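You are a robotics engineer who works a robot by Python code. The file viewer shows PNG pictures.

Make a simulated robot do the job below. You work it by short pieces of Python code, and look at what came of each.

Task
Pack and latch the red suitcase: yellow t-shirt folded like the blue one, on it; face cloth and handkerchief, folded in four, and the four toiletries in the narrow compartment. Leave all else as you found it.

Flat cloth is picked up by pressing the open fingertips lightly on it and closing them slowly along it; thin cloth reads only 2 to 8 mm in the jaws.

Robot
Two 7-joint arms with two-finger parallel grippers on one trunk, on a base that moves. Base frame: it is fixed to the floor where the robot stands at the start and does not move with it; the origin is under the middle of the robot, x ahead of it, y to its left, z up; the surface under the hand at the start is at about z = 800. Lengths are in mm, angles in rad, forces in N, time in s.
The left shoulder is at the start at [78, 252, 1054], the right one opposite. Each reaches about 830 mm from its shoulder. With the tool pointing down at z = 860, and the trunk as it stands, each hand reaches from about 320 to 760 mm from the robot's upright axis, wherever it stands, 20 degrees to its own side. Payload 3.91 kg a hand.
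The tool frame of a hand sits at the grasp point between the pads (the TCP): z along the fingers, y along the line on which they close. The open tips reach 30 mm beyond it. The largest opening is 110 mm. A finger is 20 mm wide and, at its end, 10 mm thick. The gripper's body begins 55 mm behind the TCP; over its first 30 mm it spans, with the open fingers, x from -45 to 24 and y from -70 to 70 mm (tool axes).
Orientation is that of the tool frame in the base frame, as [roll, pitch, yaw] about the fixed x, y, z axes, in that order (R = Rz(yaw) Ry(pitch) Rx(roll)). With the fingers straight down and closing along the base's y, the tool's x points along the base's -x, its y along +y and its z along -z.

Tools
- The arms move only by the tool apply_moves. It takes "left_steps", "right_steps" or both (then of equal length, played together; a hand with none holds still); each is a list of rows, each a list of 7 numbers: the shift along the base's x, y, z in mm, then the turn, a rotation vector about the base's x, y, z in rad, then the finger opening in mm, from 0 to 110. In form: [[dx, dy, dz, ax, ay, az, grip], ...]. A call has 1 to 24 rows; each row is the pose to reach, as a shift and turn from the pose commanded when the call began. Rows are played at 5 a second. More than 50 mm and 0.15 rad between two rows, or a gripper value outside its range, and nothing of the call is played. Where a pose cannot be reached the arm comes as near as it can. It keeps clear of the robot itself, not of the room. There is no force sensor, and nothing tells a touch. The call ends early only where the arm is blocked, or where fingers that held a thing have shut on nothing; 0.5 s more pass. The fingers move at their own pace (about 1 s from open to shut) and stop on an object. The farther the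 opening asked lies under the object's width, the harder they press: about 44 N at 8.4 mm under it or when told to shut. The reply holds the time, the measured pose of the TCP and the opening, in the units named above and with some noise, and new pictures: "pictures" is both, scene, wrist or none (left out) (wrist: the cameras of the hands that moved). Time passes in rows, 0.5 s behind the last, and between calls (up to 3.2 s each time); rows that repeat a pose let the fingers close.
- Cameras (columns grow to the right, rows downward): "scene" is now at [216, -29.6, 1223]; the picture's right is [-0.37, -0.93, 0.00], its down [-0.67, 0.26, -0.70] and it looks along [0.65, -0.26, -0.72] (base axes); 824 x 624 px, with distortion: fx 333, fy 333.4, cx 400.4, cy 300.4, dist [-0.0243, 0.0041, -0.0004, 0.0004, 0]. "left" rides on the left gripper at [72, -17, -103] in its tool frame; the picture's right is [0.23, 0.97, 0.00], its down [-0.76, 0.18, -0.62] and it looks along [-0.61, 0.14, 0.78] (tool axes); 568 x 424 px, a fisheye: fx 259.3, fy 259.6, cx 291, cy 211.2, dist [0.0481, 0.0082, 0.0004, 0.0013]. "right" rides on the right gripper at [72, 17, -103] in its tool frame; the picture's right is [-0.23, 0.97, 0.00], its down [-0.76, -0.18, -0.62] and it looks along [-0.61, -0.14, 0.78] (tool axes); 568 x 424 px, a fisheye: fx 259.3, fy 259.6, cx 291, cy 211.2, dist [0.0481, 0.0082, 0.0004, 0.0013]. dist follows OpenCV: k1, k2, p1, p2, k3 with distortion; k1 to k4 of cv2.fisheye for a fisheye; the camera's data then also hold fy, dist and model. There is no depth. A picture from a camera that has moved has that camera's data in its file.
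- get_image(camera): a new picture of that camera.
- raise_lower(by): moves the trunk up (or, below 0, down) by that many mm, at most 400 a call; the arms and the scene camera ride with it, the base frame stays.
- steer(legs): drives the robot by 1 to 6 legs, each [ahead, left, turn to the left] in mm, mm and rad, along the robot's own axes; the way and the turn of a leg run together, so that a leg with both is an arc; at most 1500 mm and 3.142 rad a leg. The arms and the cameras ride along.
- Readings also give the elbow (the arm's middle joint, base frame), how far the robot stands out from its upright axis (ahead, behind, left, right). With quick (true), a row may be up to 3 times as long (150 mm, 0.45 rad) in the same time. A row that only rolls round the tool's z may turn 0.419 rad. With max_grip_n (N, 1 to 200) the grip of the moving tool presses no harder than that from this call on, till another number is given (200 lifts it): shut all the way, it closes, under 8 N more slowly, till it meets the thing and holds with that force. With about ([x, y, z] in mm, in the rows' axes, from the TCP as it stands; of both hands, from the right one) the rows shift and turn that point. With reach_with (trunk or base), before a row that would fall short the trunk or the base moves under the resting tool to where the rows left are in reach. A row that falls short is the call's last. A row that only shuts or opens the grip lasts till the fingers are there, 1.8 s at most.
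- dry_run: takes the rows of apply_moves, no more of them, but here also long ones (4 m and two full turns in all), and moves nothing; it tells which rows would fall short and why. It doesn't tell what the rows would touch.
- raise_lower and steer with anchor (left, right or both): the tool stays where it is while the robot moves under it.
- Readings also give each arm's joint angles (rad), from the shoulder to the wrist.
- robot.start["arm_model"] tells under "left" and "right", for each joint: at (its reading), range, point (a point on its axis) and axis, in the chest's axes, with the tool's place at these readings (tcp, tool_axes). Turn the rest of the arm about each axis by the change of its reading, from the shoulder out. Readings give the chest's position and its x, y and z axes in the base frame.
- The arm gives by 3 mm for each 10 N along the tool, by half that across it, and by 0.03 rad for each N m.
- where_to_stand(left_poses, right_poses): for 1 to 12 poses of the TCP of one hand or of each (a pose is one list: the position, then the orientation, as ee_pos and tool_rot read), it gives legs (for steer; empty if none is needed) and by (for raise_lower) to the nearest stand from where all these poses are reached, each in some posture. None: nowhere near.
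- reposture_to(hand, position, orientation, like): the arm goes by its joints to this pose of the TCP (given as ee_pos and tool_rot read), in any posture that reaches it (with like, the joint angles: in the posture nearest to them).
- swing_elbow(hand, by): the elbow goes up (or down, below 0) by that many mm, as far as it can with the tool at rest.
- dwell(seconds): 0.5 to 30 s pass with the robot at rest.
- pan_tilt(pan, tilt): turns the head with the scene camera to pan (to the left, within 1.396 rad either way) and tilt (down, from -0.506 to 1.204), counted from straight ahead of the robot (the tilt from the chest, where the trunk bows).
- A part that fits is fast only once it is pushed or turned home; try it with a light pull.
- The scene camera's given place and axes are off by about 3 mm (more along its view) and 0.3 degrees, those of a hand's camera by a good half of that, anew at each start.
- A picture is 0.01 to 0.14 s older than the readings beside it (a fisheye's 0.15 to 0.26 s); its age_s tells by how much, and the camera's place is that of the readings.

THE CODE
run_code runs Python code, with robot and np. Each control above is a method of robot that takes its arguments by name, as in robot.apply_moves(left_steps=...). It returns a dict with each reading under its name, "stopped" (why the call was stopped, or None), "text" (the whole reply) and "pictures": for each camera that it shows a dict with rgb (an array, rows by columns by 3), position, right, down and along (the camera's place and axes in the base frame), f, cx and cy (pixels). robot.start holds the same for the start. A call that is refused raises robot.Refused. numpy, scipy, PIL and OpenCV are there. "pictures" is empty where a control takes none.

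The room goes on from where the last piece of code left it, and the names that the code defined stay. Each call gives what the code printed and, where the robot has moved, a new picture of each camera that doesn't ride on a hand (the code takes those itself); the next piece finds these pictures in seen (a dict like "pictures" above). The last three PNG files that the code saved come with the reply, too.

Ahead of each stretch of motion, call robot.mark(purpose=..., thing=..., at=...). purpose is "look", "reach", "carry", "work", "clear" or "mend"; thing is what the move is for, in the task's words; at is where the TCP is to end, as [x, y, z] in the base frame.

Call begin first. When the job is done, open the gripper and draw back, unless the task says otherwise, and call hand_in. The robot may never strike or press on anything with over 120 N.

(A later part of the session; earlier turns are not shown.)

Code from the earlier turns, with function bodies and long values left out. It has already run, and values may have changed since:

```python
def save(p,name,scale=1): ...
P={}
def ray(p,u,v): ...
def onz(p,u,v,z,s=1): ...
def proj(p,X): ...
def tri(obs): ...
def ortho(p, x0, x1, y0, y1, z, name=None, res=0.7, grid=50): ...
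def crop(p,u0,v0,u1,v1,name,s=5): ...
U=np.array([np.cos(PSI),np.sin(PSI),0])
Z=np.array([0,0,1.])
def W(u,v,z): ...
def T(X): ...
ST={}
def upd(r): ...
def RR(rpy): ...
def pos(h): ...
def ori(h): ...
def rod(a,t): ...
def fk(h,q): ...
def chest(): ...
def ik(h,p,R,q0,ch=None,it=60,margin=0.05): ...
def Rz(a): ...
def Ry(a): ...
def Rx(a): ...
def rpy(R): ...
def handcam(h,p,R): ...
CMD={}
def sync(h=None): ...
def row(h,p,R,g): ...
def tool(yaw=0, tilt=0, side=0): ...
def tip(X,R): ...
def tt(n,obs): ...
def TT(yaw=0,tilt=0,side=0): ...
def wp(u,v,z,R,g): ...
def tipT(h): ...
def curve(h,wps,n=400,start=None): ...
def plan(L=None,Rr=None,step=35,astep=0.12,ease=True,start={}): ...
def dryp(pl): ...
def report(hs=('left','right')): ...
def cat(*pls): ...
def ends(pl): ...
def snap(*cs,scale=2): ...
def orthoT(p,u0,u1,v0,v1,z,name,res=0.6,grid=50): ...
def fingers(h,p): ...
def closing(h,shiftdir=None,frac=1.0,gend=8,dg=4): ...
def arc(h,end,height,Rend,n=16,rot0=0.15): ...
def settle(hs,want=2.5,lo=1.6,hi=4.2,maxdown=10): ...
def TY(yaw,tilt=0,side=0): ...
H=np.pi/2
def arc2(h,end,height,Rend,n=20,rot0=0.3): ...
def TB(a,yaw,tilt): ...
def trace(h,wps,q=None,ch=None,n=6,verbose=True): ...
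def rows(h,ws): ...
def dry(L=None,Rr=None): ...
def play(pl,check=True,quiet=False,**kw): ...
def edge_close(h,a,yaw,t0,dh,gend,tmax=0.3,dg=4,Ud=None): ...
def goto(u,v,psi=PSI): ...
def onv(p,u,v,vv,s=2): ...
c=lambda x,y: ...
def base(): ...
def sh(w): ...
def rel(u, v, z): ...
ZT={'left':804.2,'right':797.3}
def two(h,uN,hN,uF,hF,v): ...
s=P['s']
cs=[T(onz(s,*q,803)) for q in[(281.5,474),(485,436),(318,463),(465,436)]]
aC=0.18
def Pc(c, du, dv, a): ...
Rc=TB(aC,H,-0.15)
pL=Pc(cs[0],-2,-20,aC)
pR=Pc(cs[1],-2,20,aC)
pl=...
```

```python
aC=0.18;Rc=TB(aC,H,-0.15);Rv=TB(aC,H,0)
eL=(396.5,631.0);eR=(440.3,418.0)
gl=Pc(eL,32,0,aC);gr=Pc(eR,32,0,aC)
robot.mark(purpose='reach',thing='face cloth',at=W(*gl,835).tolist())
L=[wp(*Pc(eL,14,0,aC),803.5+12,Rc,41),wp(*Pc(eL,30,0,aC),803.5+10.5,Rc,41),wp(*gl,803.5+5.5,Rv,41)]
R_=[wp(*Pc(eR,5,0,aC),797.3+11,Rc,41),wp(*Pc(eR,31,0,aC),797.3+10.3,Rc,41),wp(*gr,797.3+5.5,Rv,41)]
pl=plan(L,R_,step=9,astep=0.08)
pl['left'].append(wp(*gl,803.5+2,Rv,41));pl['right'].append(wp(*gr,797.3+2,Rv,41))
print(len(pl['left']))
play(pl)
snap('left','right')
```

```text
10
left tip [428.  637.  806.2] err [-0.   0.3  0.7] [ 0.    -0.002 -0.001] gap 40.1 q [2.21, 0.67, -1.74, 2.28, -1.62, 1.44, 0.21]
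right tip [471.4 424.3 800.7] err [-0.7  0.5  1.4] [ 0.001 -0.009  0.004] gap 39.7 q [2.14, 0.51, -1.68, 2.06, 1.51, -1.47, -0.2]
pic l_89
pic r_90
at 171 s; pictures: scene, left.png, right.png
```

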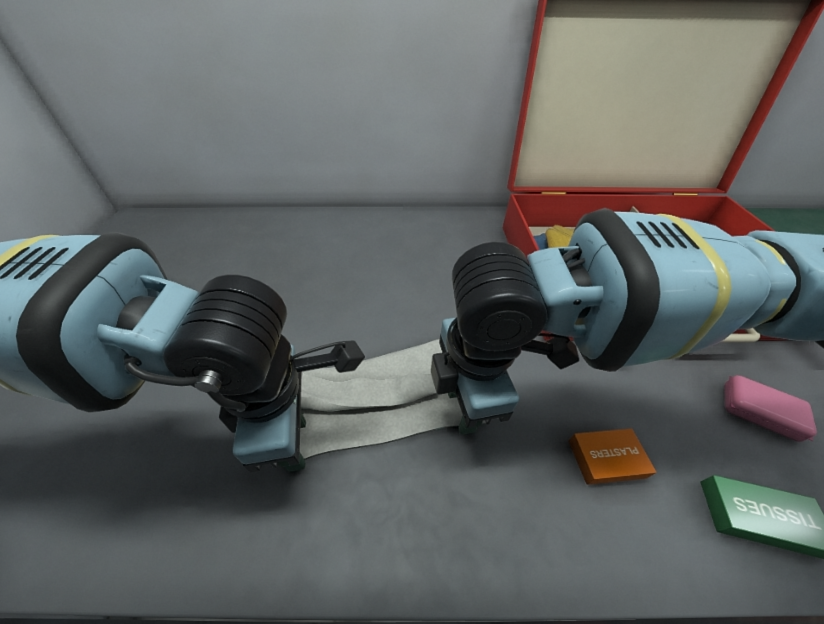

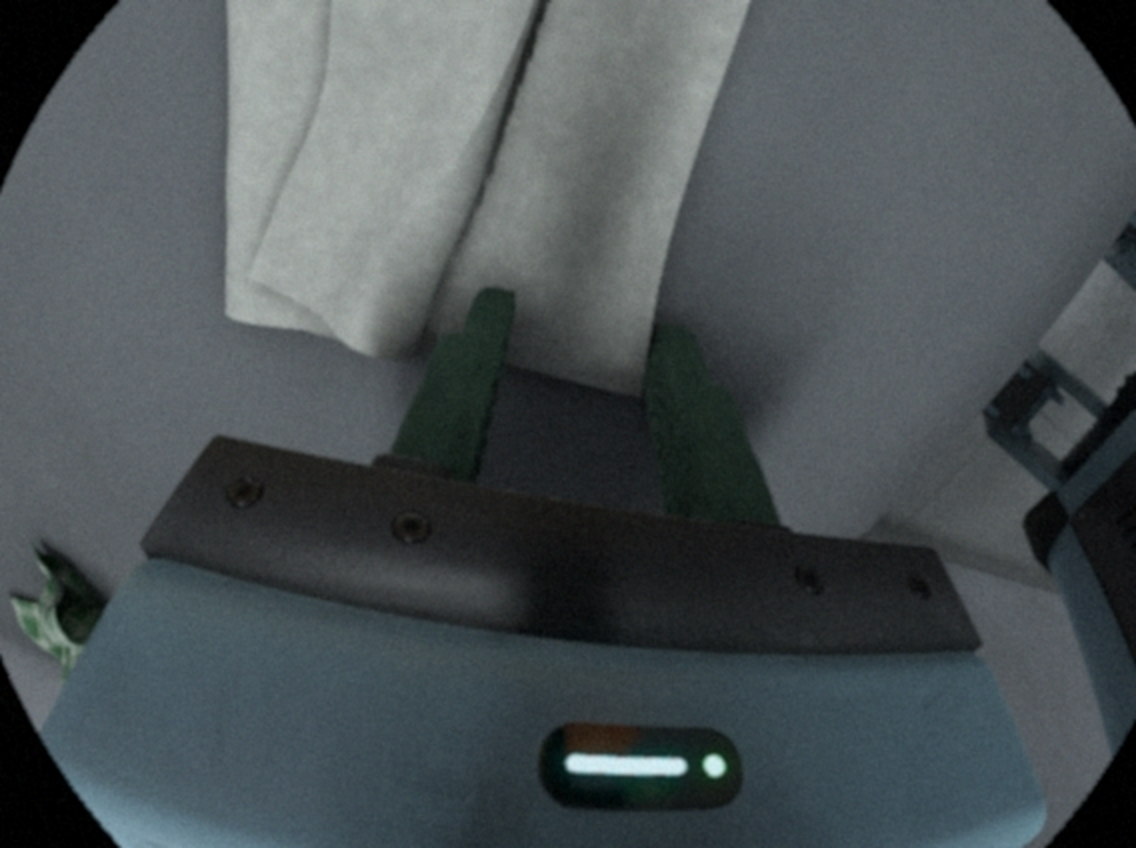

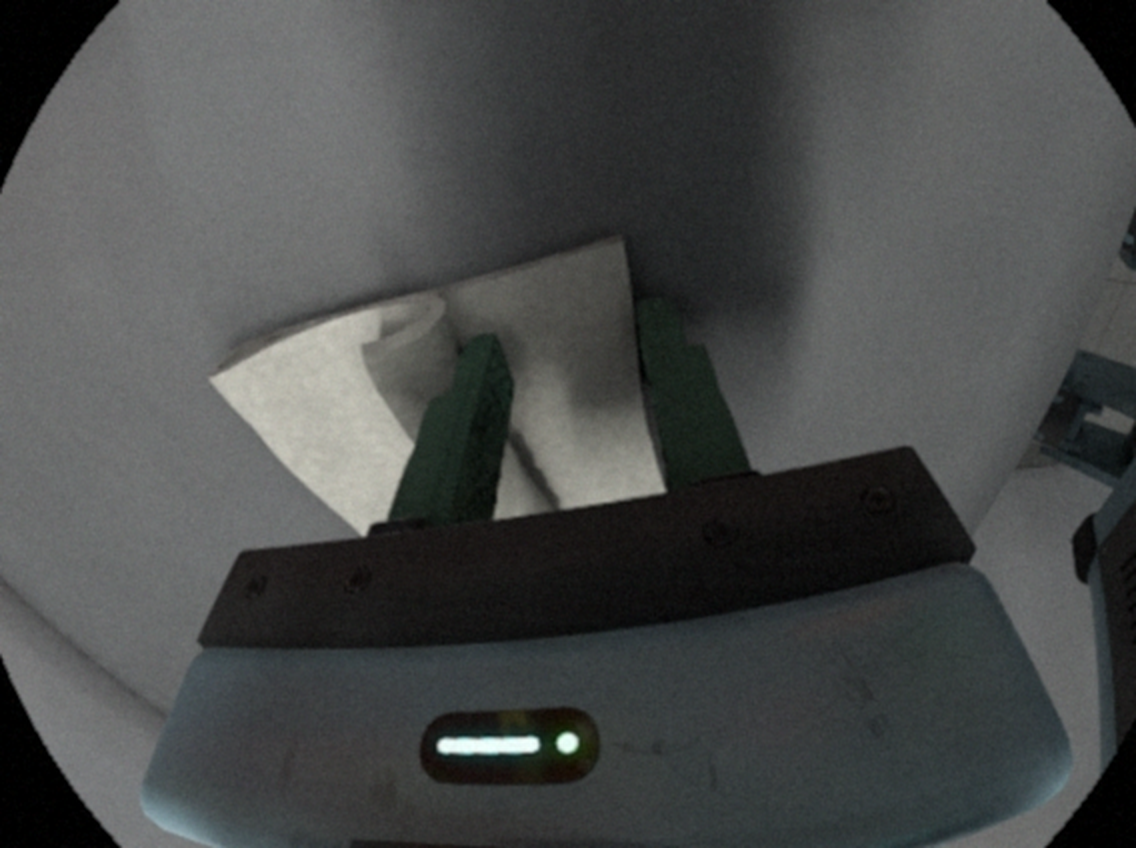

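```python
for n,(a,b),z in [('Lcorner',(640,397),806),('Ledge',(655,300),806),('Ledge2',(748,5),806),('LZ',(415,340),812),('Lfold',(228,316),809),('nearfinger',(655,327),806.2),('farfinger',(513,292),806.2),('farfinger_o',(478,290),806.2)]:
    print(n,T(onz(P['l'],a,b,z,2)))
for n,(a,b),z in [('Rcorner',(623,237),800),('Redge',(640,380),800),('Redge2',(664,488),800),('RZ',(445,298),806),('Rfold',(211,378),803),('nearfinger',(640,302),800.7),('farfinger',(496,337),800.7)]:
    print(n,T(onz(P['r'],a,b,z,2)))
orthoT(P['l'],360,600,450,700,806,'a.png',res=0.3,grid=20)
orthoT(P['r'],400,620,360,560,800,'b.png',res=0.3,grid=20)
orthoT(seen['scene'],360,620,360,700,804,'c.png',res=0.4,grid=20) if 'model' in seen['scene'] else print(seen['scene'].keys())
```

```text
Lcorner [402.4 649.  806. ]
Ledge [413.9 617.3 806. ]
Ledge2 [429.  538.1 806. ]
LZ [473.1 652.9 812. ]
Lfold [535.6 669.  809. ]
nearfinger [409.9 624.9 806.2]
farfinger [451.3 630.9 806.2]
farfinger_o [460.7 634.  806.2]
Rcorner [459.2 394.8 800. ]
Redge [454.  440.8 800. ]
Redge2 [443.7 489.1 800. ]
RZ [508.1 407.4 806. ]
Rfold [602.9 429.7 803. ]
nearfinger [454.6 413.8 800.7]
farfinger [496.7 423.4 800.7]
at 171 s; pictures: a.png, b.png, c.png
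```

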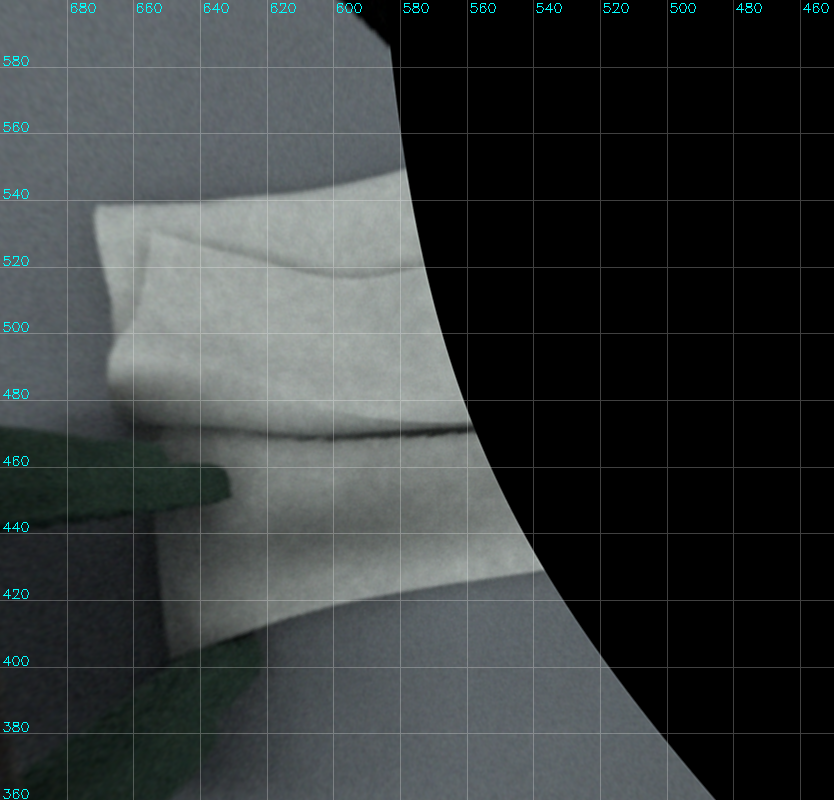

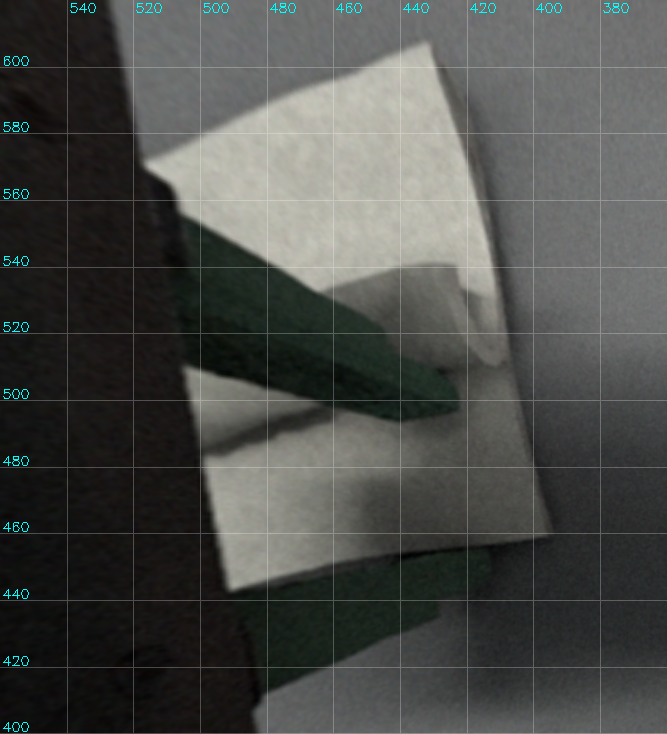

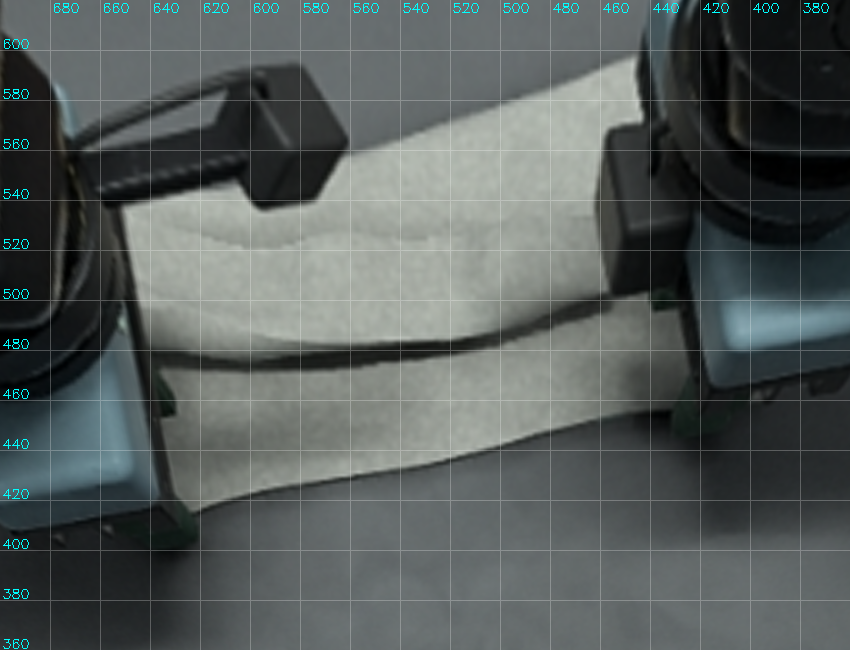

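```python
robot.mark(purpose='reach',thing='face cloth',at=W(*gl,833).tolist())
Ub=Rz(aC)@U
def pre(h,zc,g1,t0,press):
    p,R,g0=CMD[h];F=p+30*R[:,2]+g0/2*Ub;F[2]=zc-press
    Rn=TB(aC,H,t0);d=Ub*np.cos(t0)+Z*np.sin(t0)
    return (tip(F-g1/2*d,Rn),Rn,g1)
pl={'left':[pre('left',806.2,44,0.04,1.5),pre('left',806.2,44,0.06,3.0)],'right':[pre('right',800.7,44,0.04,1.8),pre('right',800.7,44,0.06,3.0)]}
play(pl,check=False)
settle(['left','right'],want=3.0,lo=2.0)
pl={h:edge_close(h,aC,H,0.06,2.5,6,tmax=0.14) for h in('left','right')}
play(pl,check=False)
snap('left','right')
```

```text
left tip [426.8 636.8 805. ] err [0.1 0.3 3.1] [ 0.003 -0.006 -0.   ] gap 44.3 q [2.21, 0.66, -1.76, 2.32, -1.69, 1.45, 0.27]
right tip [469.4 424.1 799.8] err [-1.1  0.6  3.4] [-0.001 -0.008  0.006] gap 43.9 q [2.14, 0.52, -1.69, 2.11, 1.44, -1.46, -0.15]
left tip [443.1 638.7 805.6] err [-2.1 -0.9  2.8] [-0.007 -0.    -0.005] gap 6.5 q [2.22, 0.66, -1.77, 2.32, -1.77, 1.45, 0.27]
right tip [487.6 427.9 799.9] err [-1.6  1.   2.6] [ 0.003 -0.006  0.006] gap 4.2 q [2.15, 0.52, -1.71, 2.1, 1.36, -1.43, -0.14]
pic l_91
pic r_92
at 179 s; pictures: scene, left.png, right.png
```

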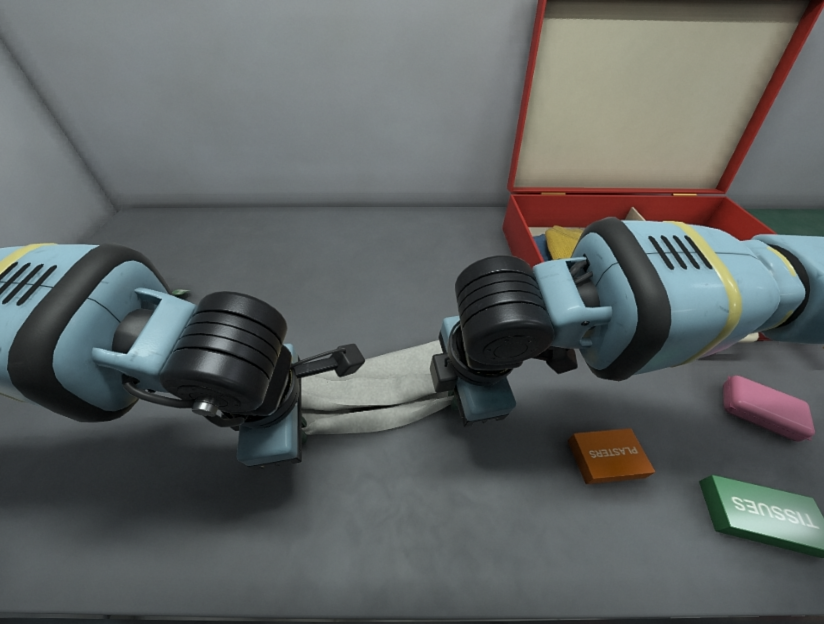

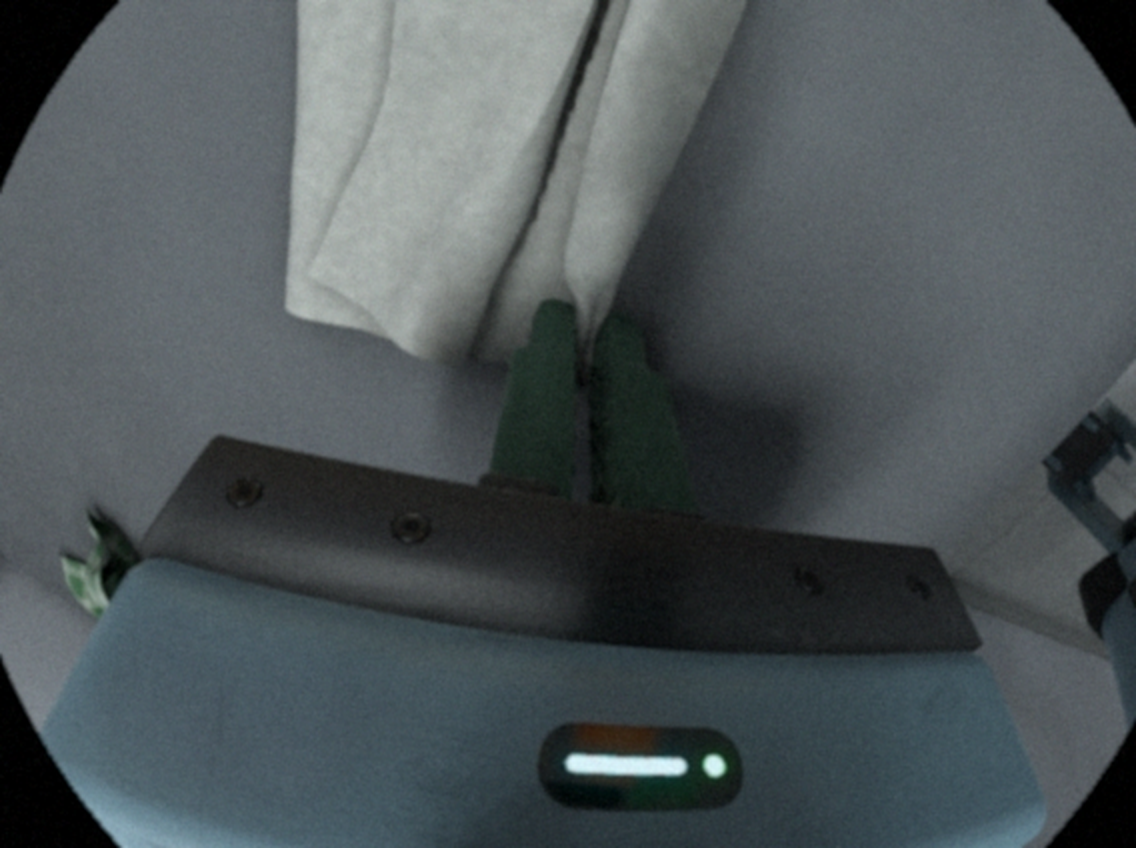

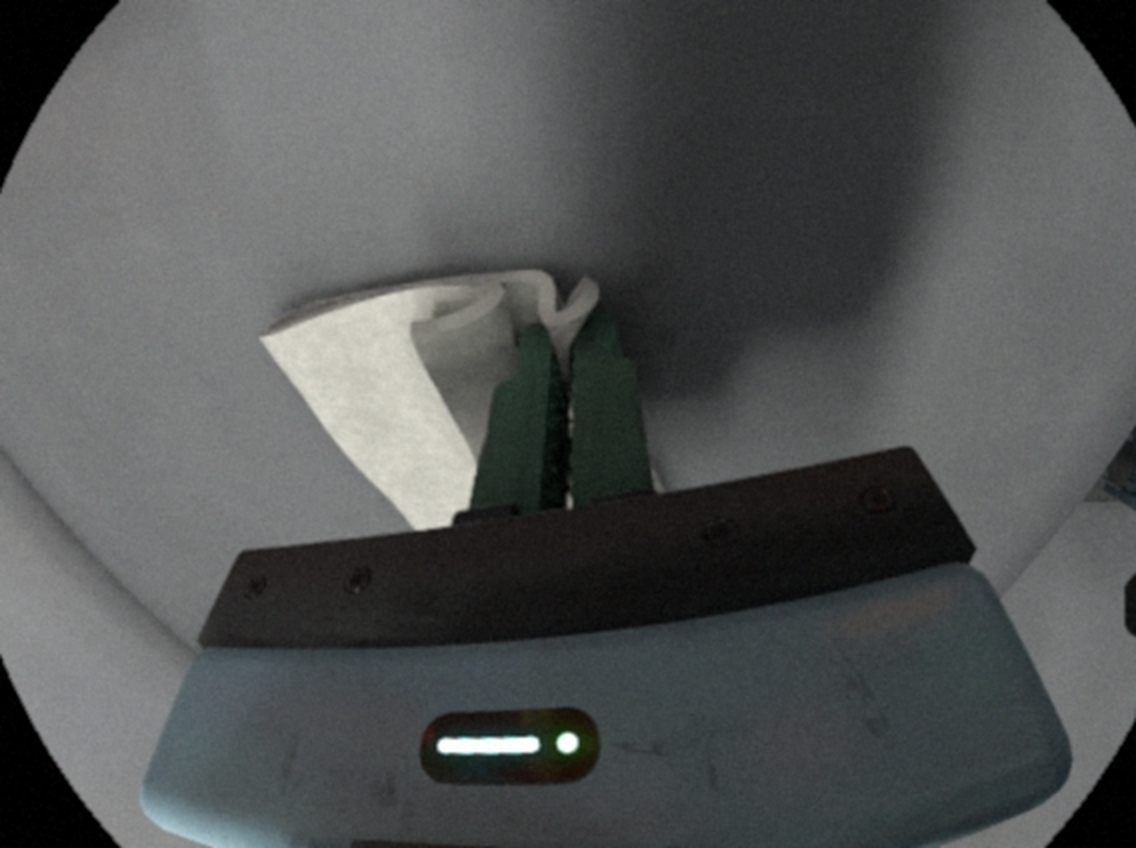

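```python
robot.mark(purpose='mend',thing='face cloth',at=W(450,635,1075).tolist())
R1=TB(0.12,H,0.05);R2=TB(0,H,0)
L=[wp(455,640,880,R1,0),wp(455,637,975,TB(0.05,H,0),0),wp(445,634,1050,R2,0)]
R_=[wp(490,427,875,R1,0),wp(470,421,970,TB(0.05,H,0),0),wp(448,417,1045,R2,0)]
pl=plan(L,R_,step=24);print(len(pl['left']))
play(pl)
snap('left','right','scene')
```

```text
12
left tip [ 444.9  634.3 1048.8] err [-0.1  0.3 -1.2] [ 0.     0.002 -0.001] gap 6.1 q [2.61, 0.61, -1.41, 1.98, -1.04, 1.79, -0.12]
right tip [ 447.7  416.9 1045. ] err [-0.5 -0.   0. ] [-0.002 -0.005  0.004] gap 4.2 q [2.56, 0.5, -1.37, 1.93, 2.06, -1.8, -0.04]
pic l_93
pic r_94
pic s_95
at 185 s; pictures: scene, left.png, right.png, scene.png
```

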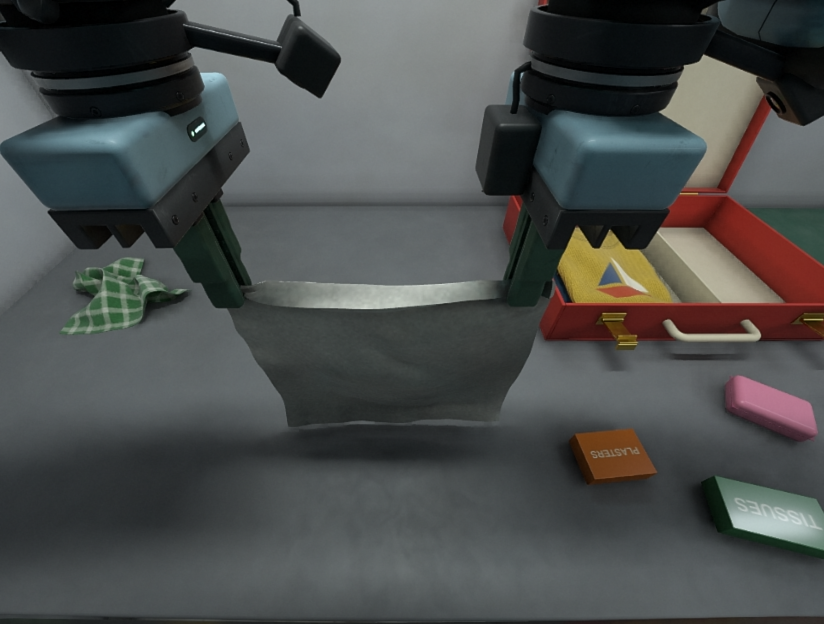

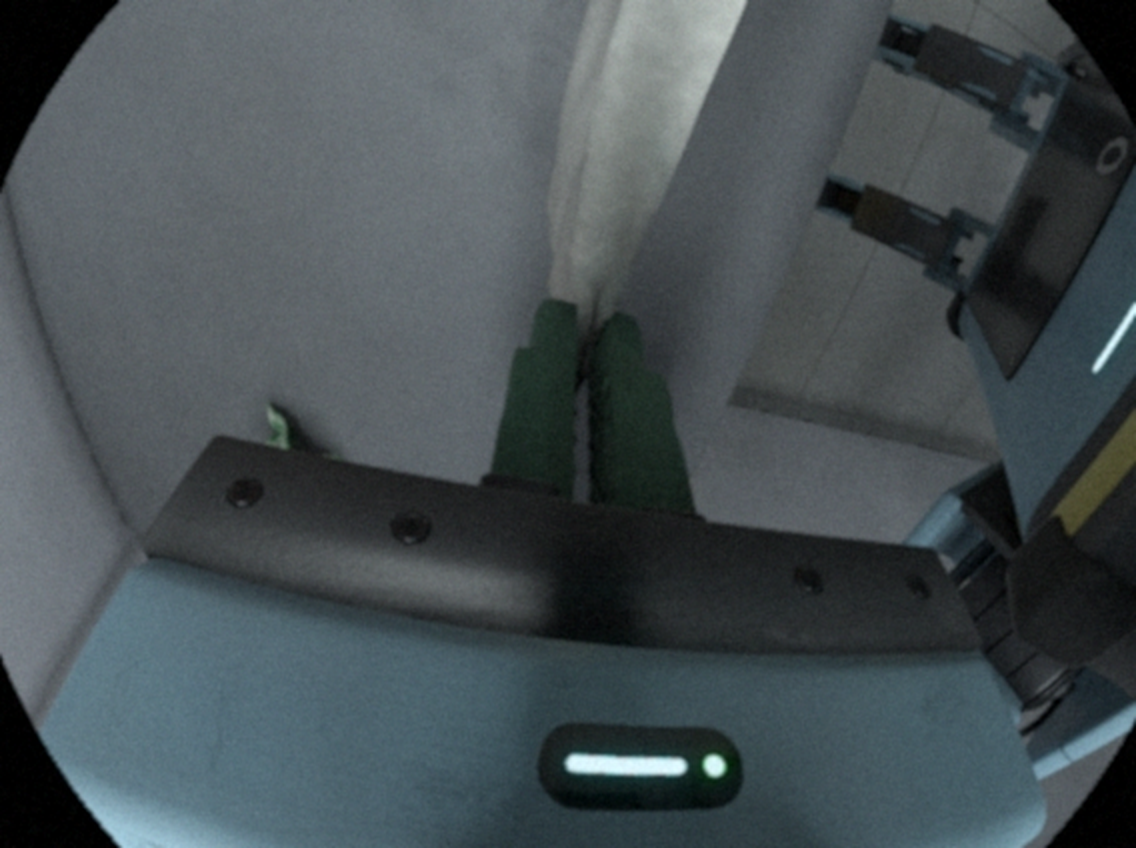

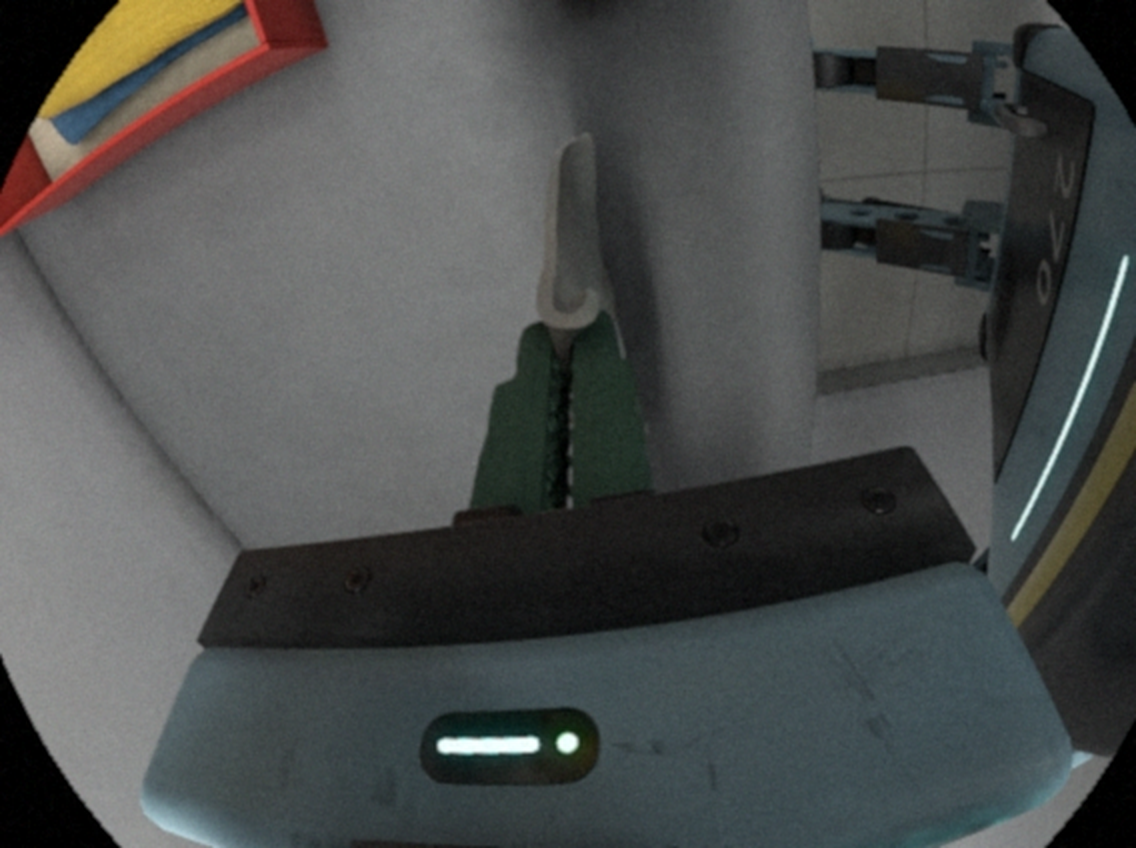

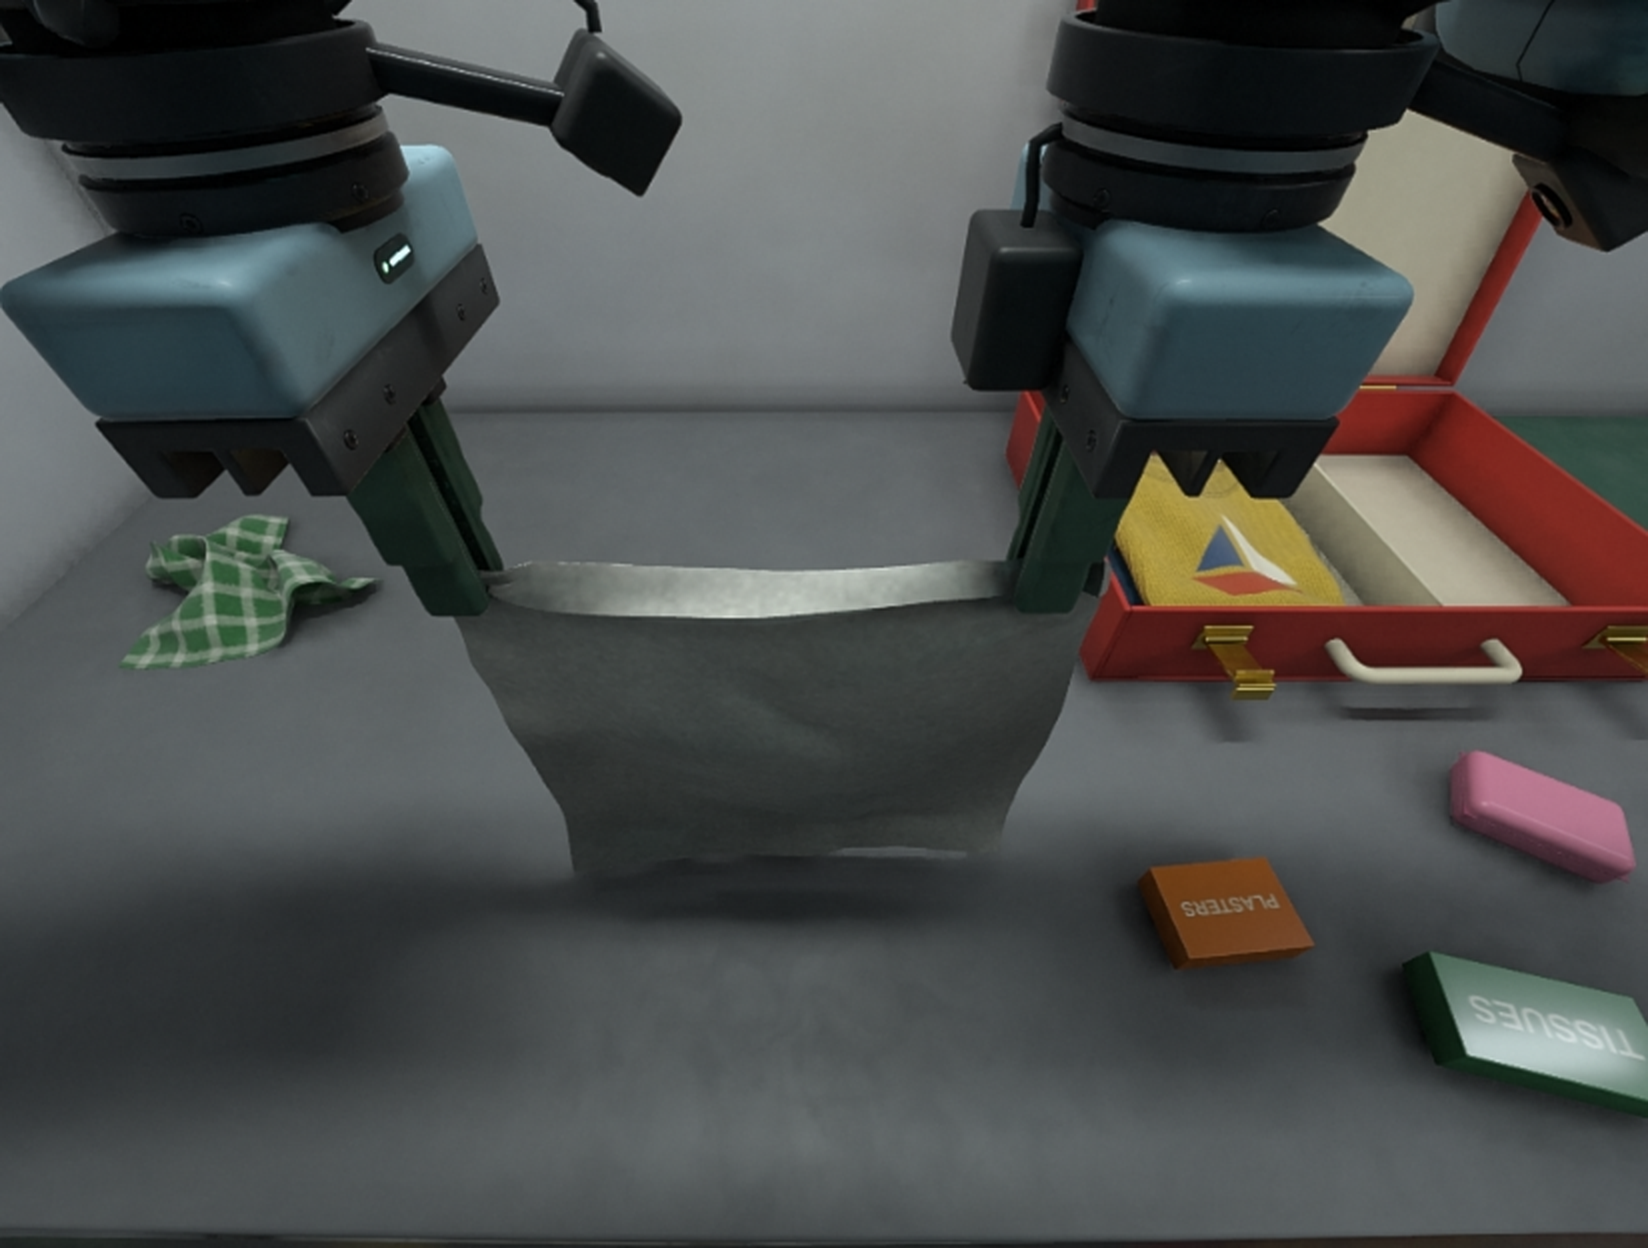

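```python
def onu(p,a,b,uu,s=2):
    o,d=ray(p,(a+.5)/s-.5,(b+.5)/s-.5);return T(o+d*(uu-o@U)/(d@U))
for uu in(440,450,460):
    print(uu,onu(P['s'],575,872,uu),onu(P['s'],998,852,uu))
tt('Rbottom',[(P['s'],998,852,2),(P['r'],586,136,2)])
tt('Rbottom',[(seen['scene'],499,421,1),(P['r'],586,136,2)])
snap('scene','right')
crop(P['s'],200,250,580,480,'a.png',4)
```

```text
440 [440.  647.4 810.2] [440.  390.2 840.4]
450 [450.  655.9 785.5] [450.  383.2 817.5]
460 [460.  664.4 760.7] [460.  376.3 794.5]
Rbottom [440.5 388.6 837.4] [1.0, 1.0]
Rbottom [441.4 388.6 845.8] [2.6, 2.6]
pic s_96
pic r_97
at 186 s; pictures: scene.png, right.png, a.png
```

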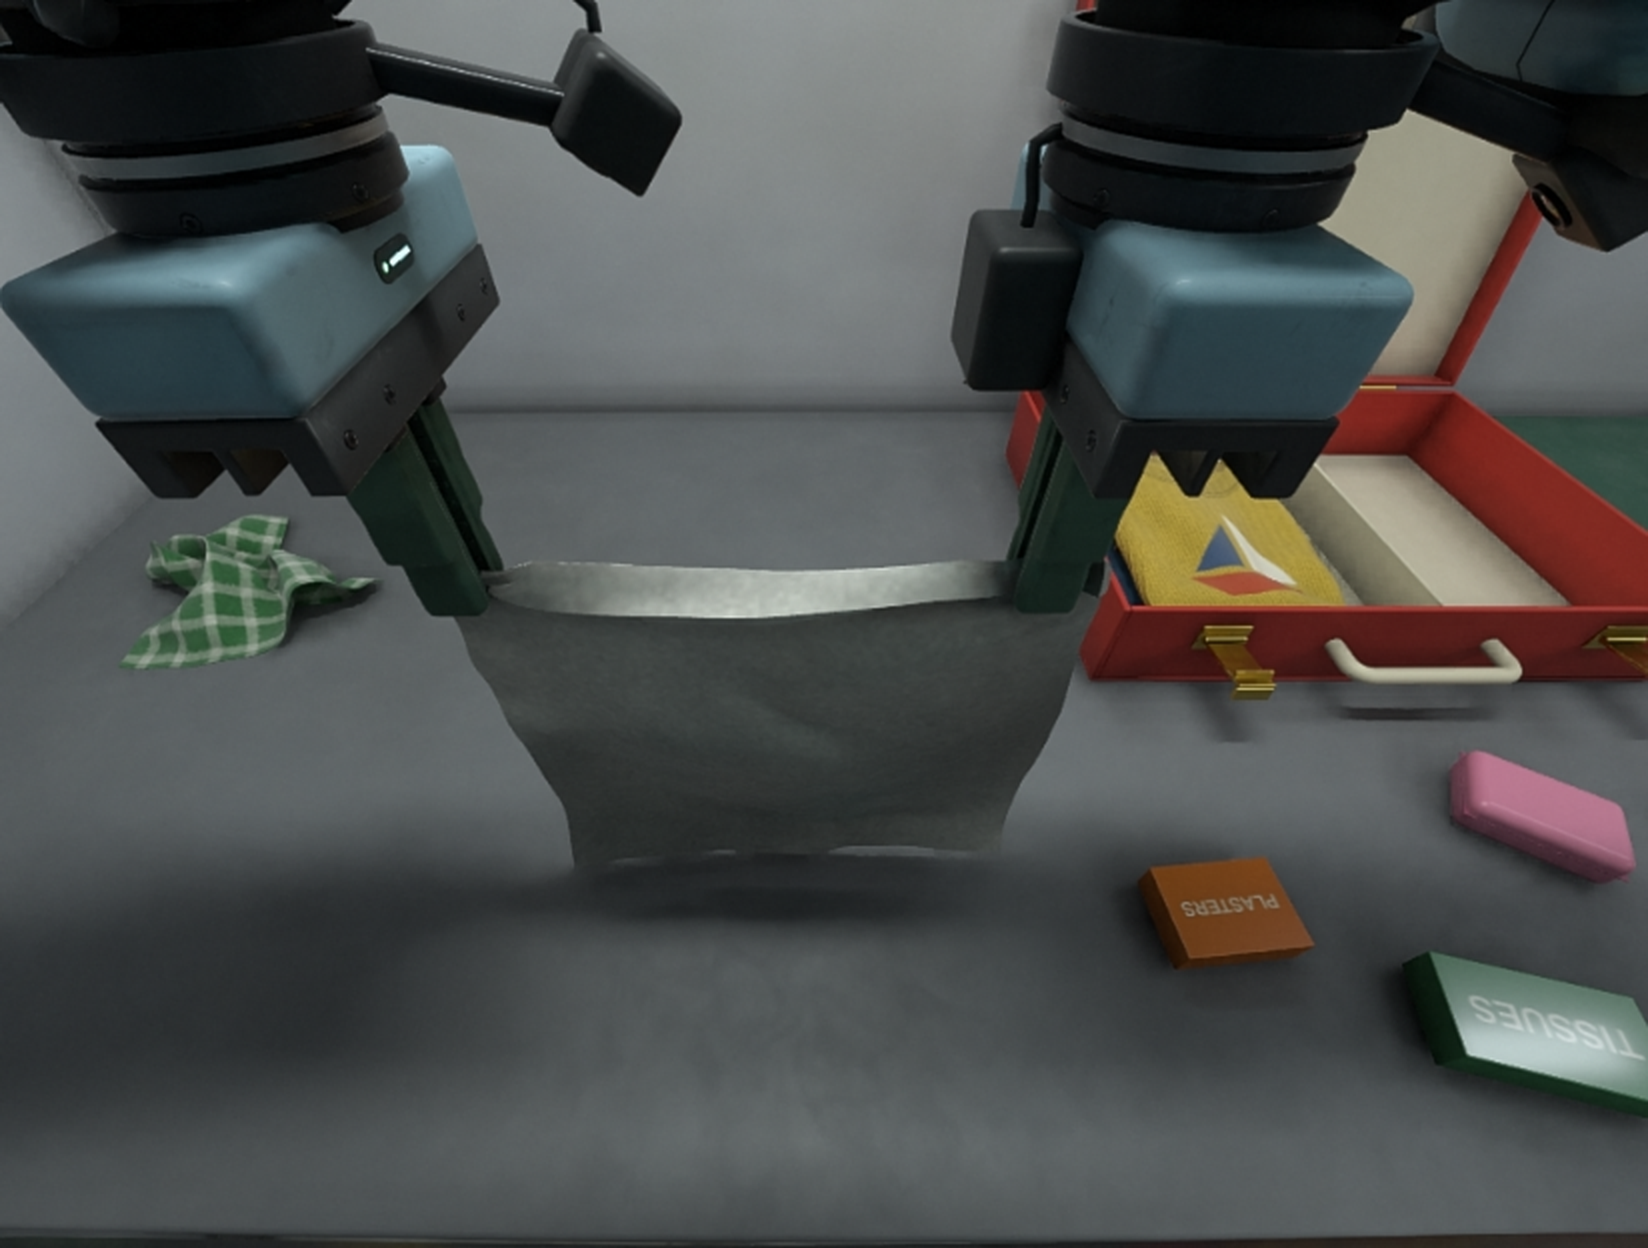

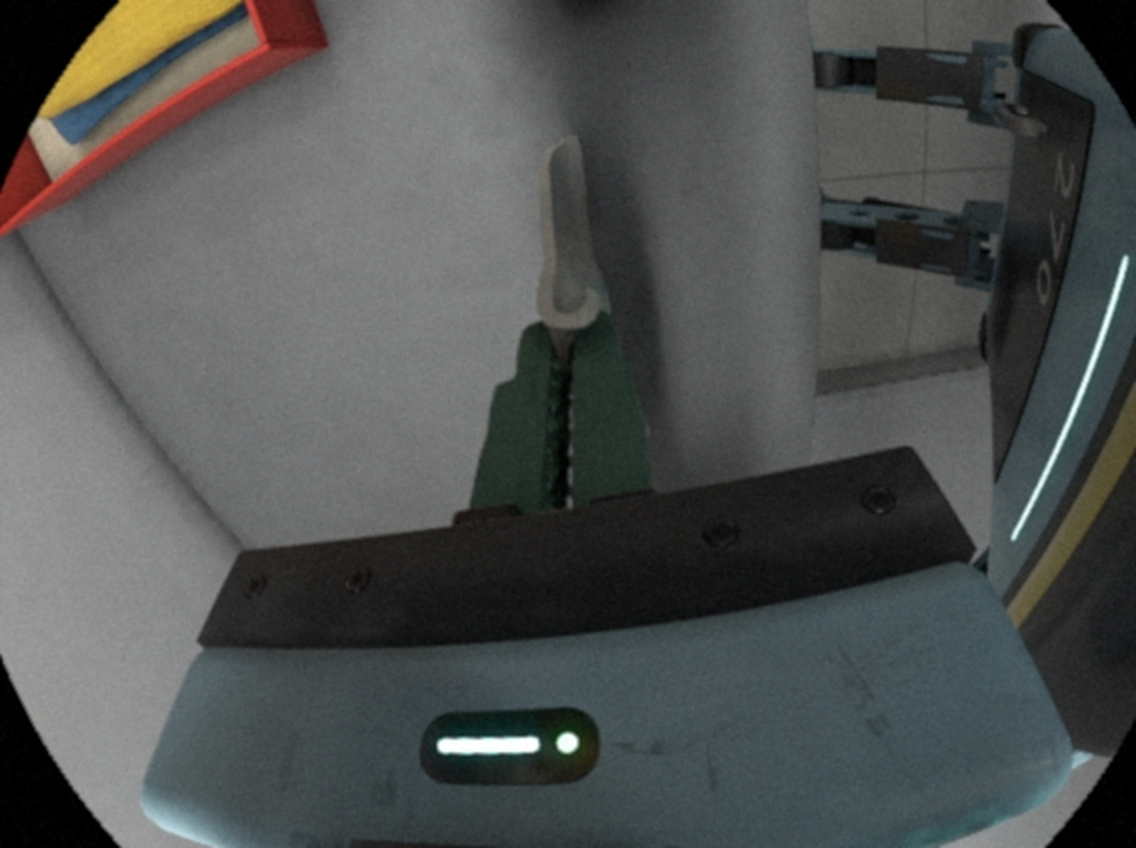

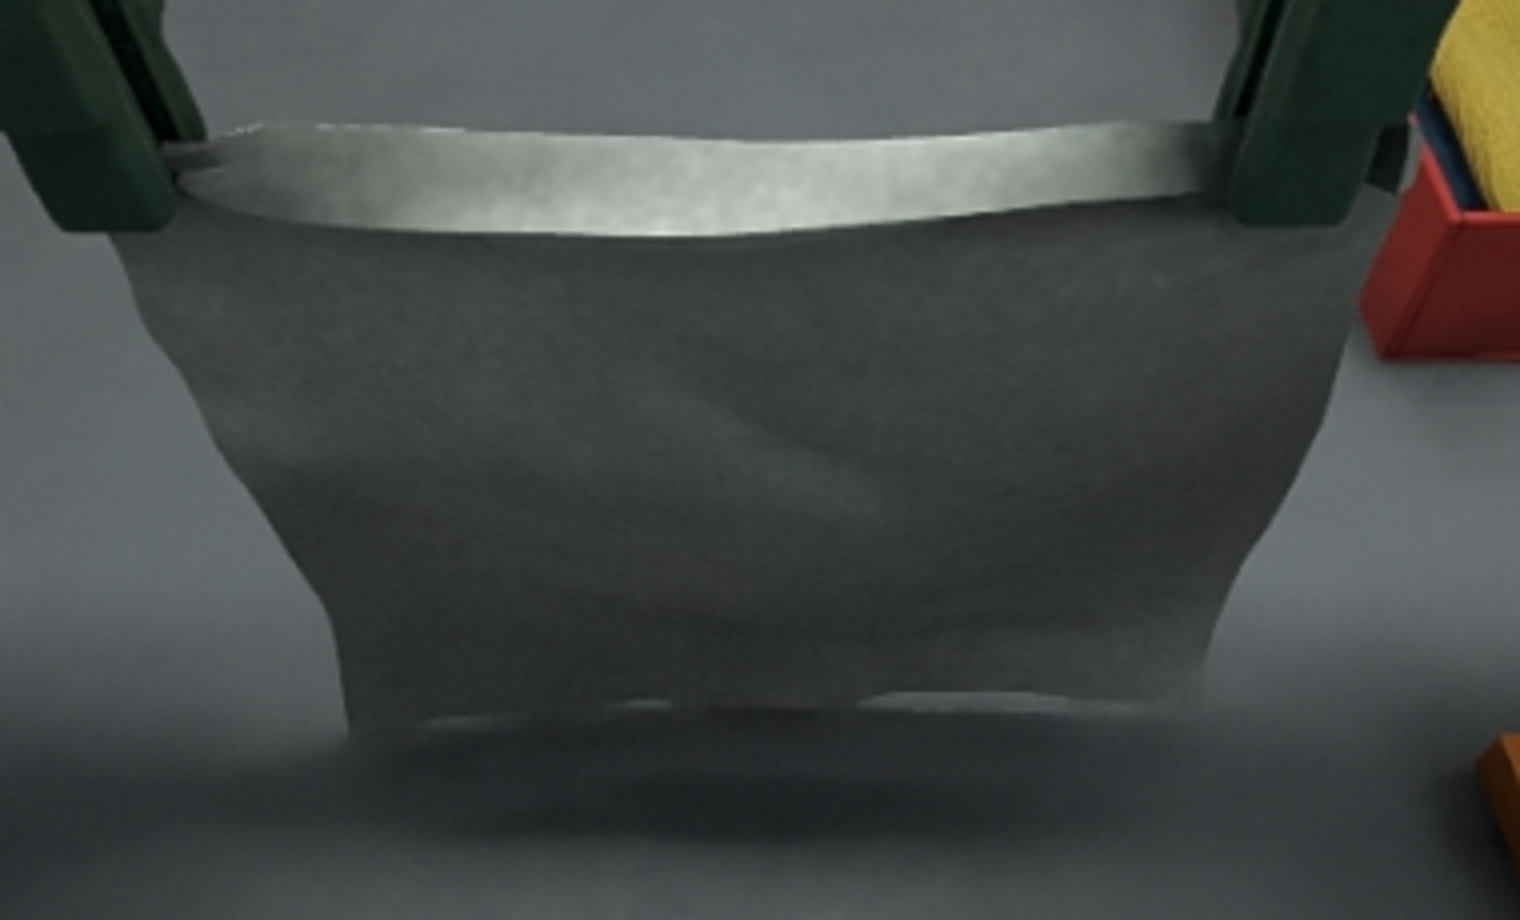

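```python
robot.mark(purpose='work',thing='face cloth',at=W(585,634,931).tolist())
path=[(452,228),(478,206),(520,168),(560,126),(583,99)]
L=[wp(u-3,634,803.3+h,R2,0) for u,h in path]
R_=[wp(u,417,799+h,R2,0) for u,h in path]
pl=plan(L,R_,step=17);print(len(pl['left']))
play(pl)
snap('left','right','scene')
```

```text
13
left tip [580.1 634.  901.2] err [ 0.3  0.2 -1.1] [-0.004  0.006  0.003] gap 6.1 q [2.31, 0.53, -1.6, 1.67, -1.41, 1.61, -0.43]
right tip [582.8 417.3 897.5] err [-0.4  0.4 -0.5] [-0.002 -0.005  0.003] gap 4.2 q [2.29, 0.43, -1.58, 1.62, 1.7, -1.61, -0.38]
pic l_98
pic r_99
pic s_100
at 190 s; pictures: scene, left.png, right.png, scene.png
```

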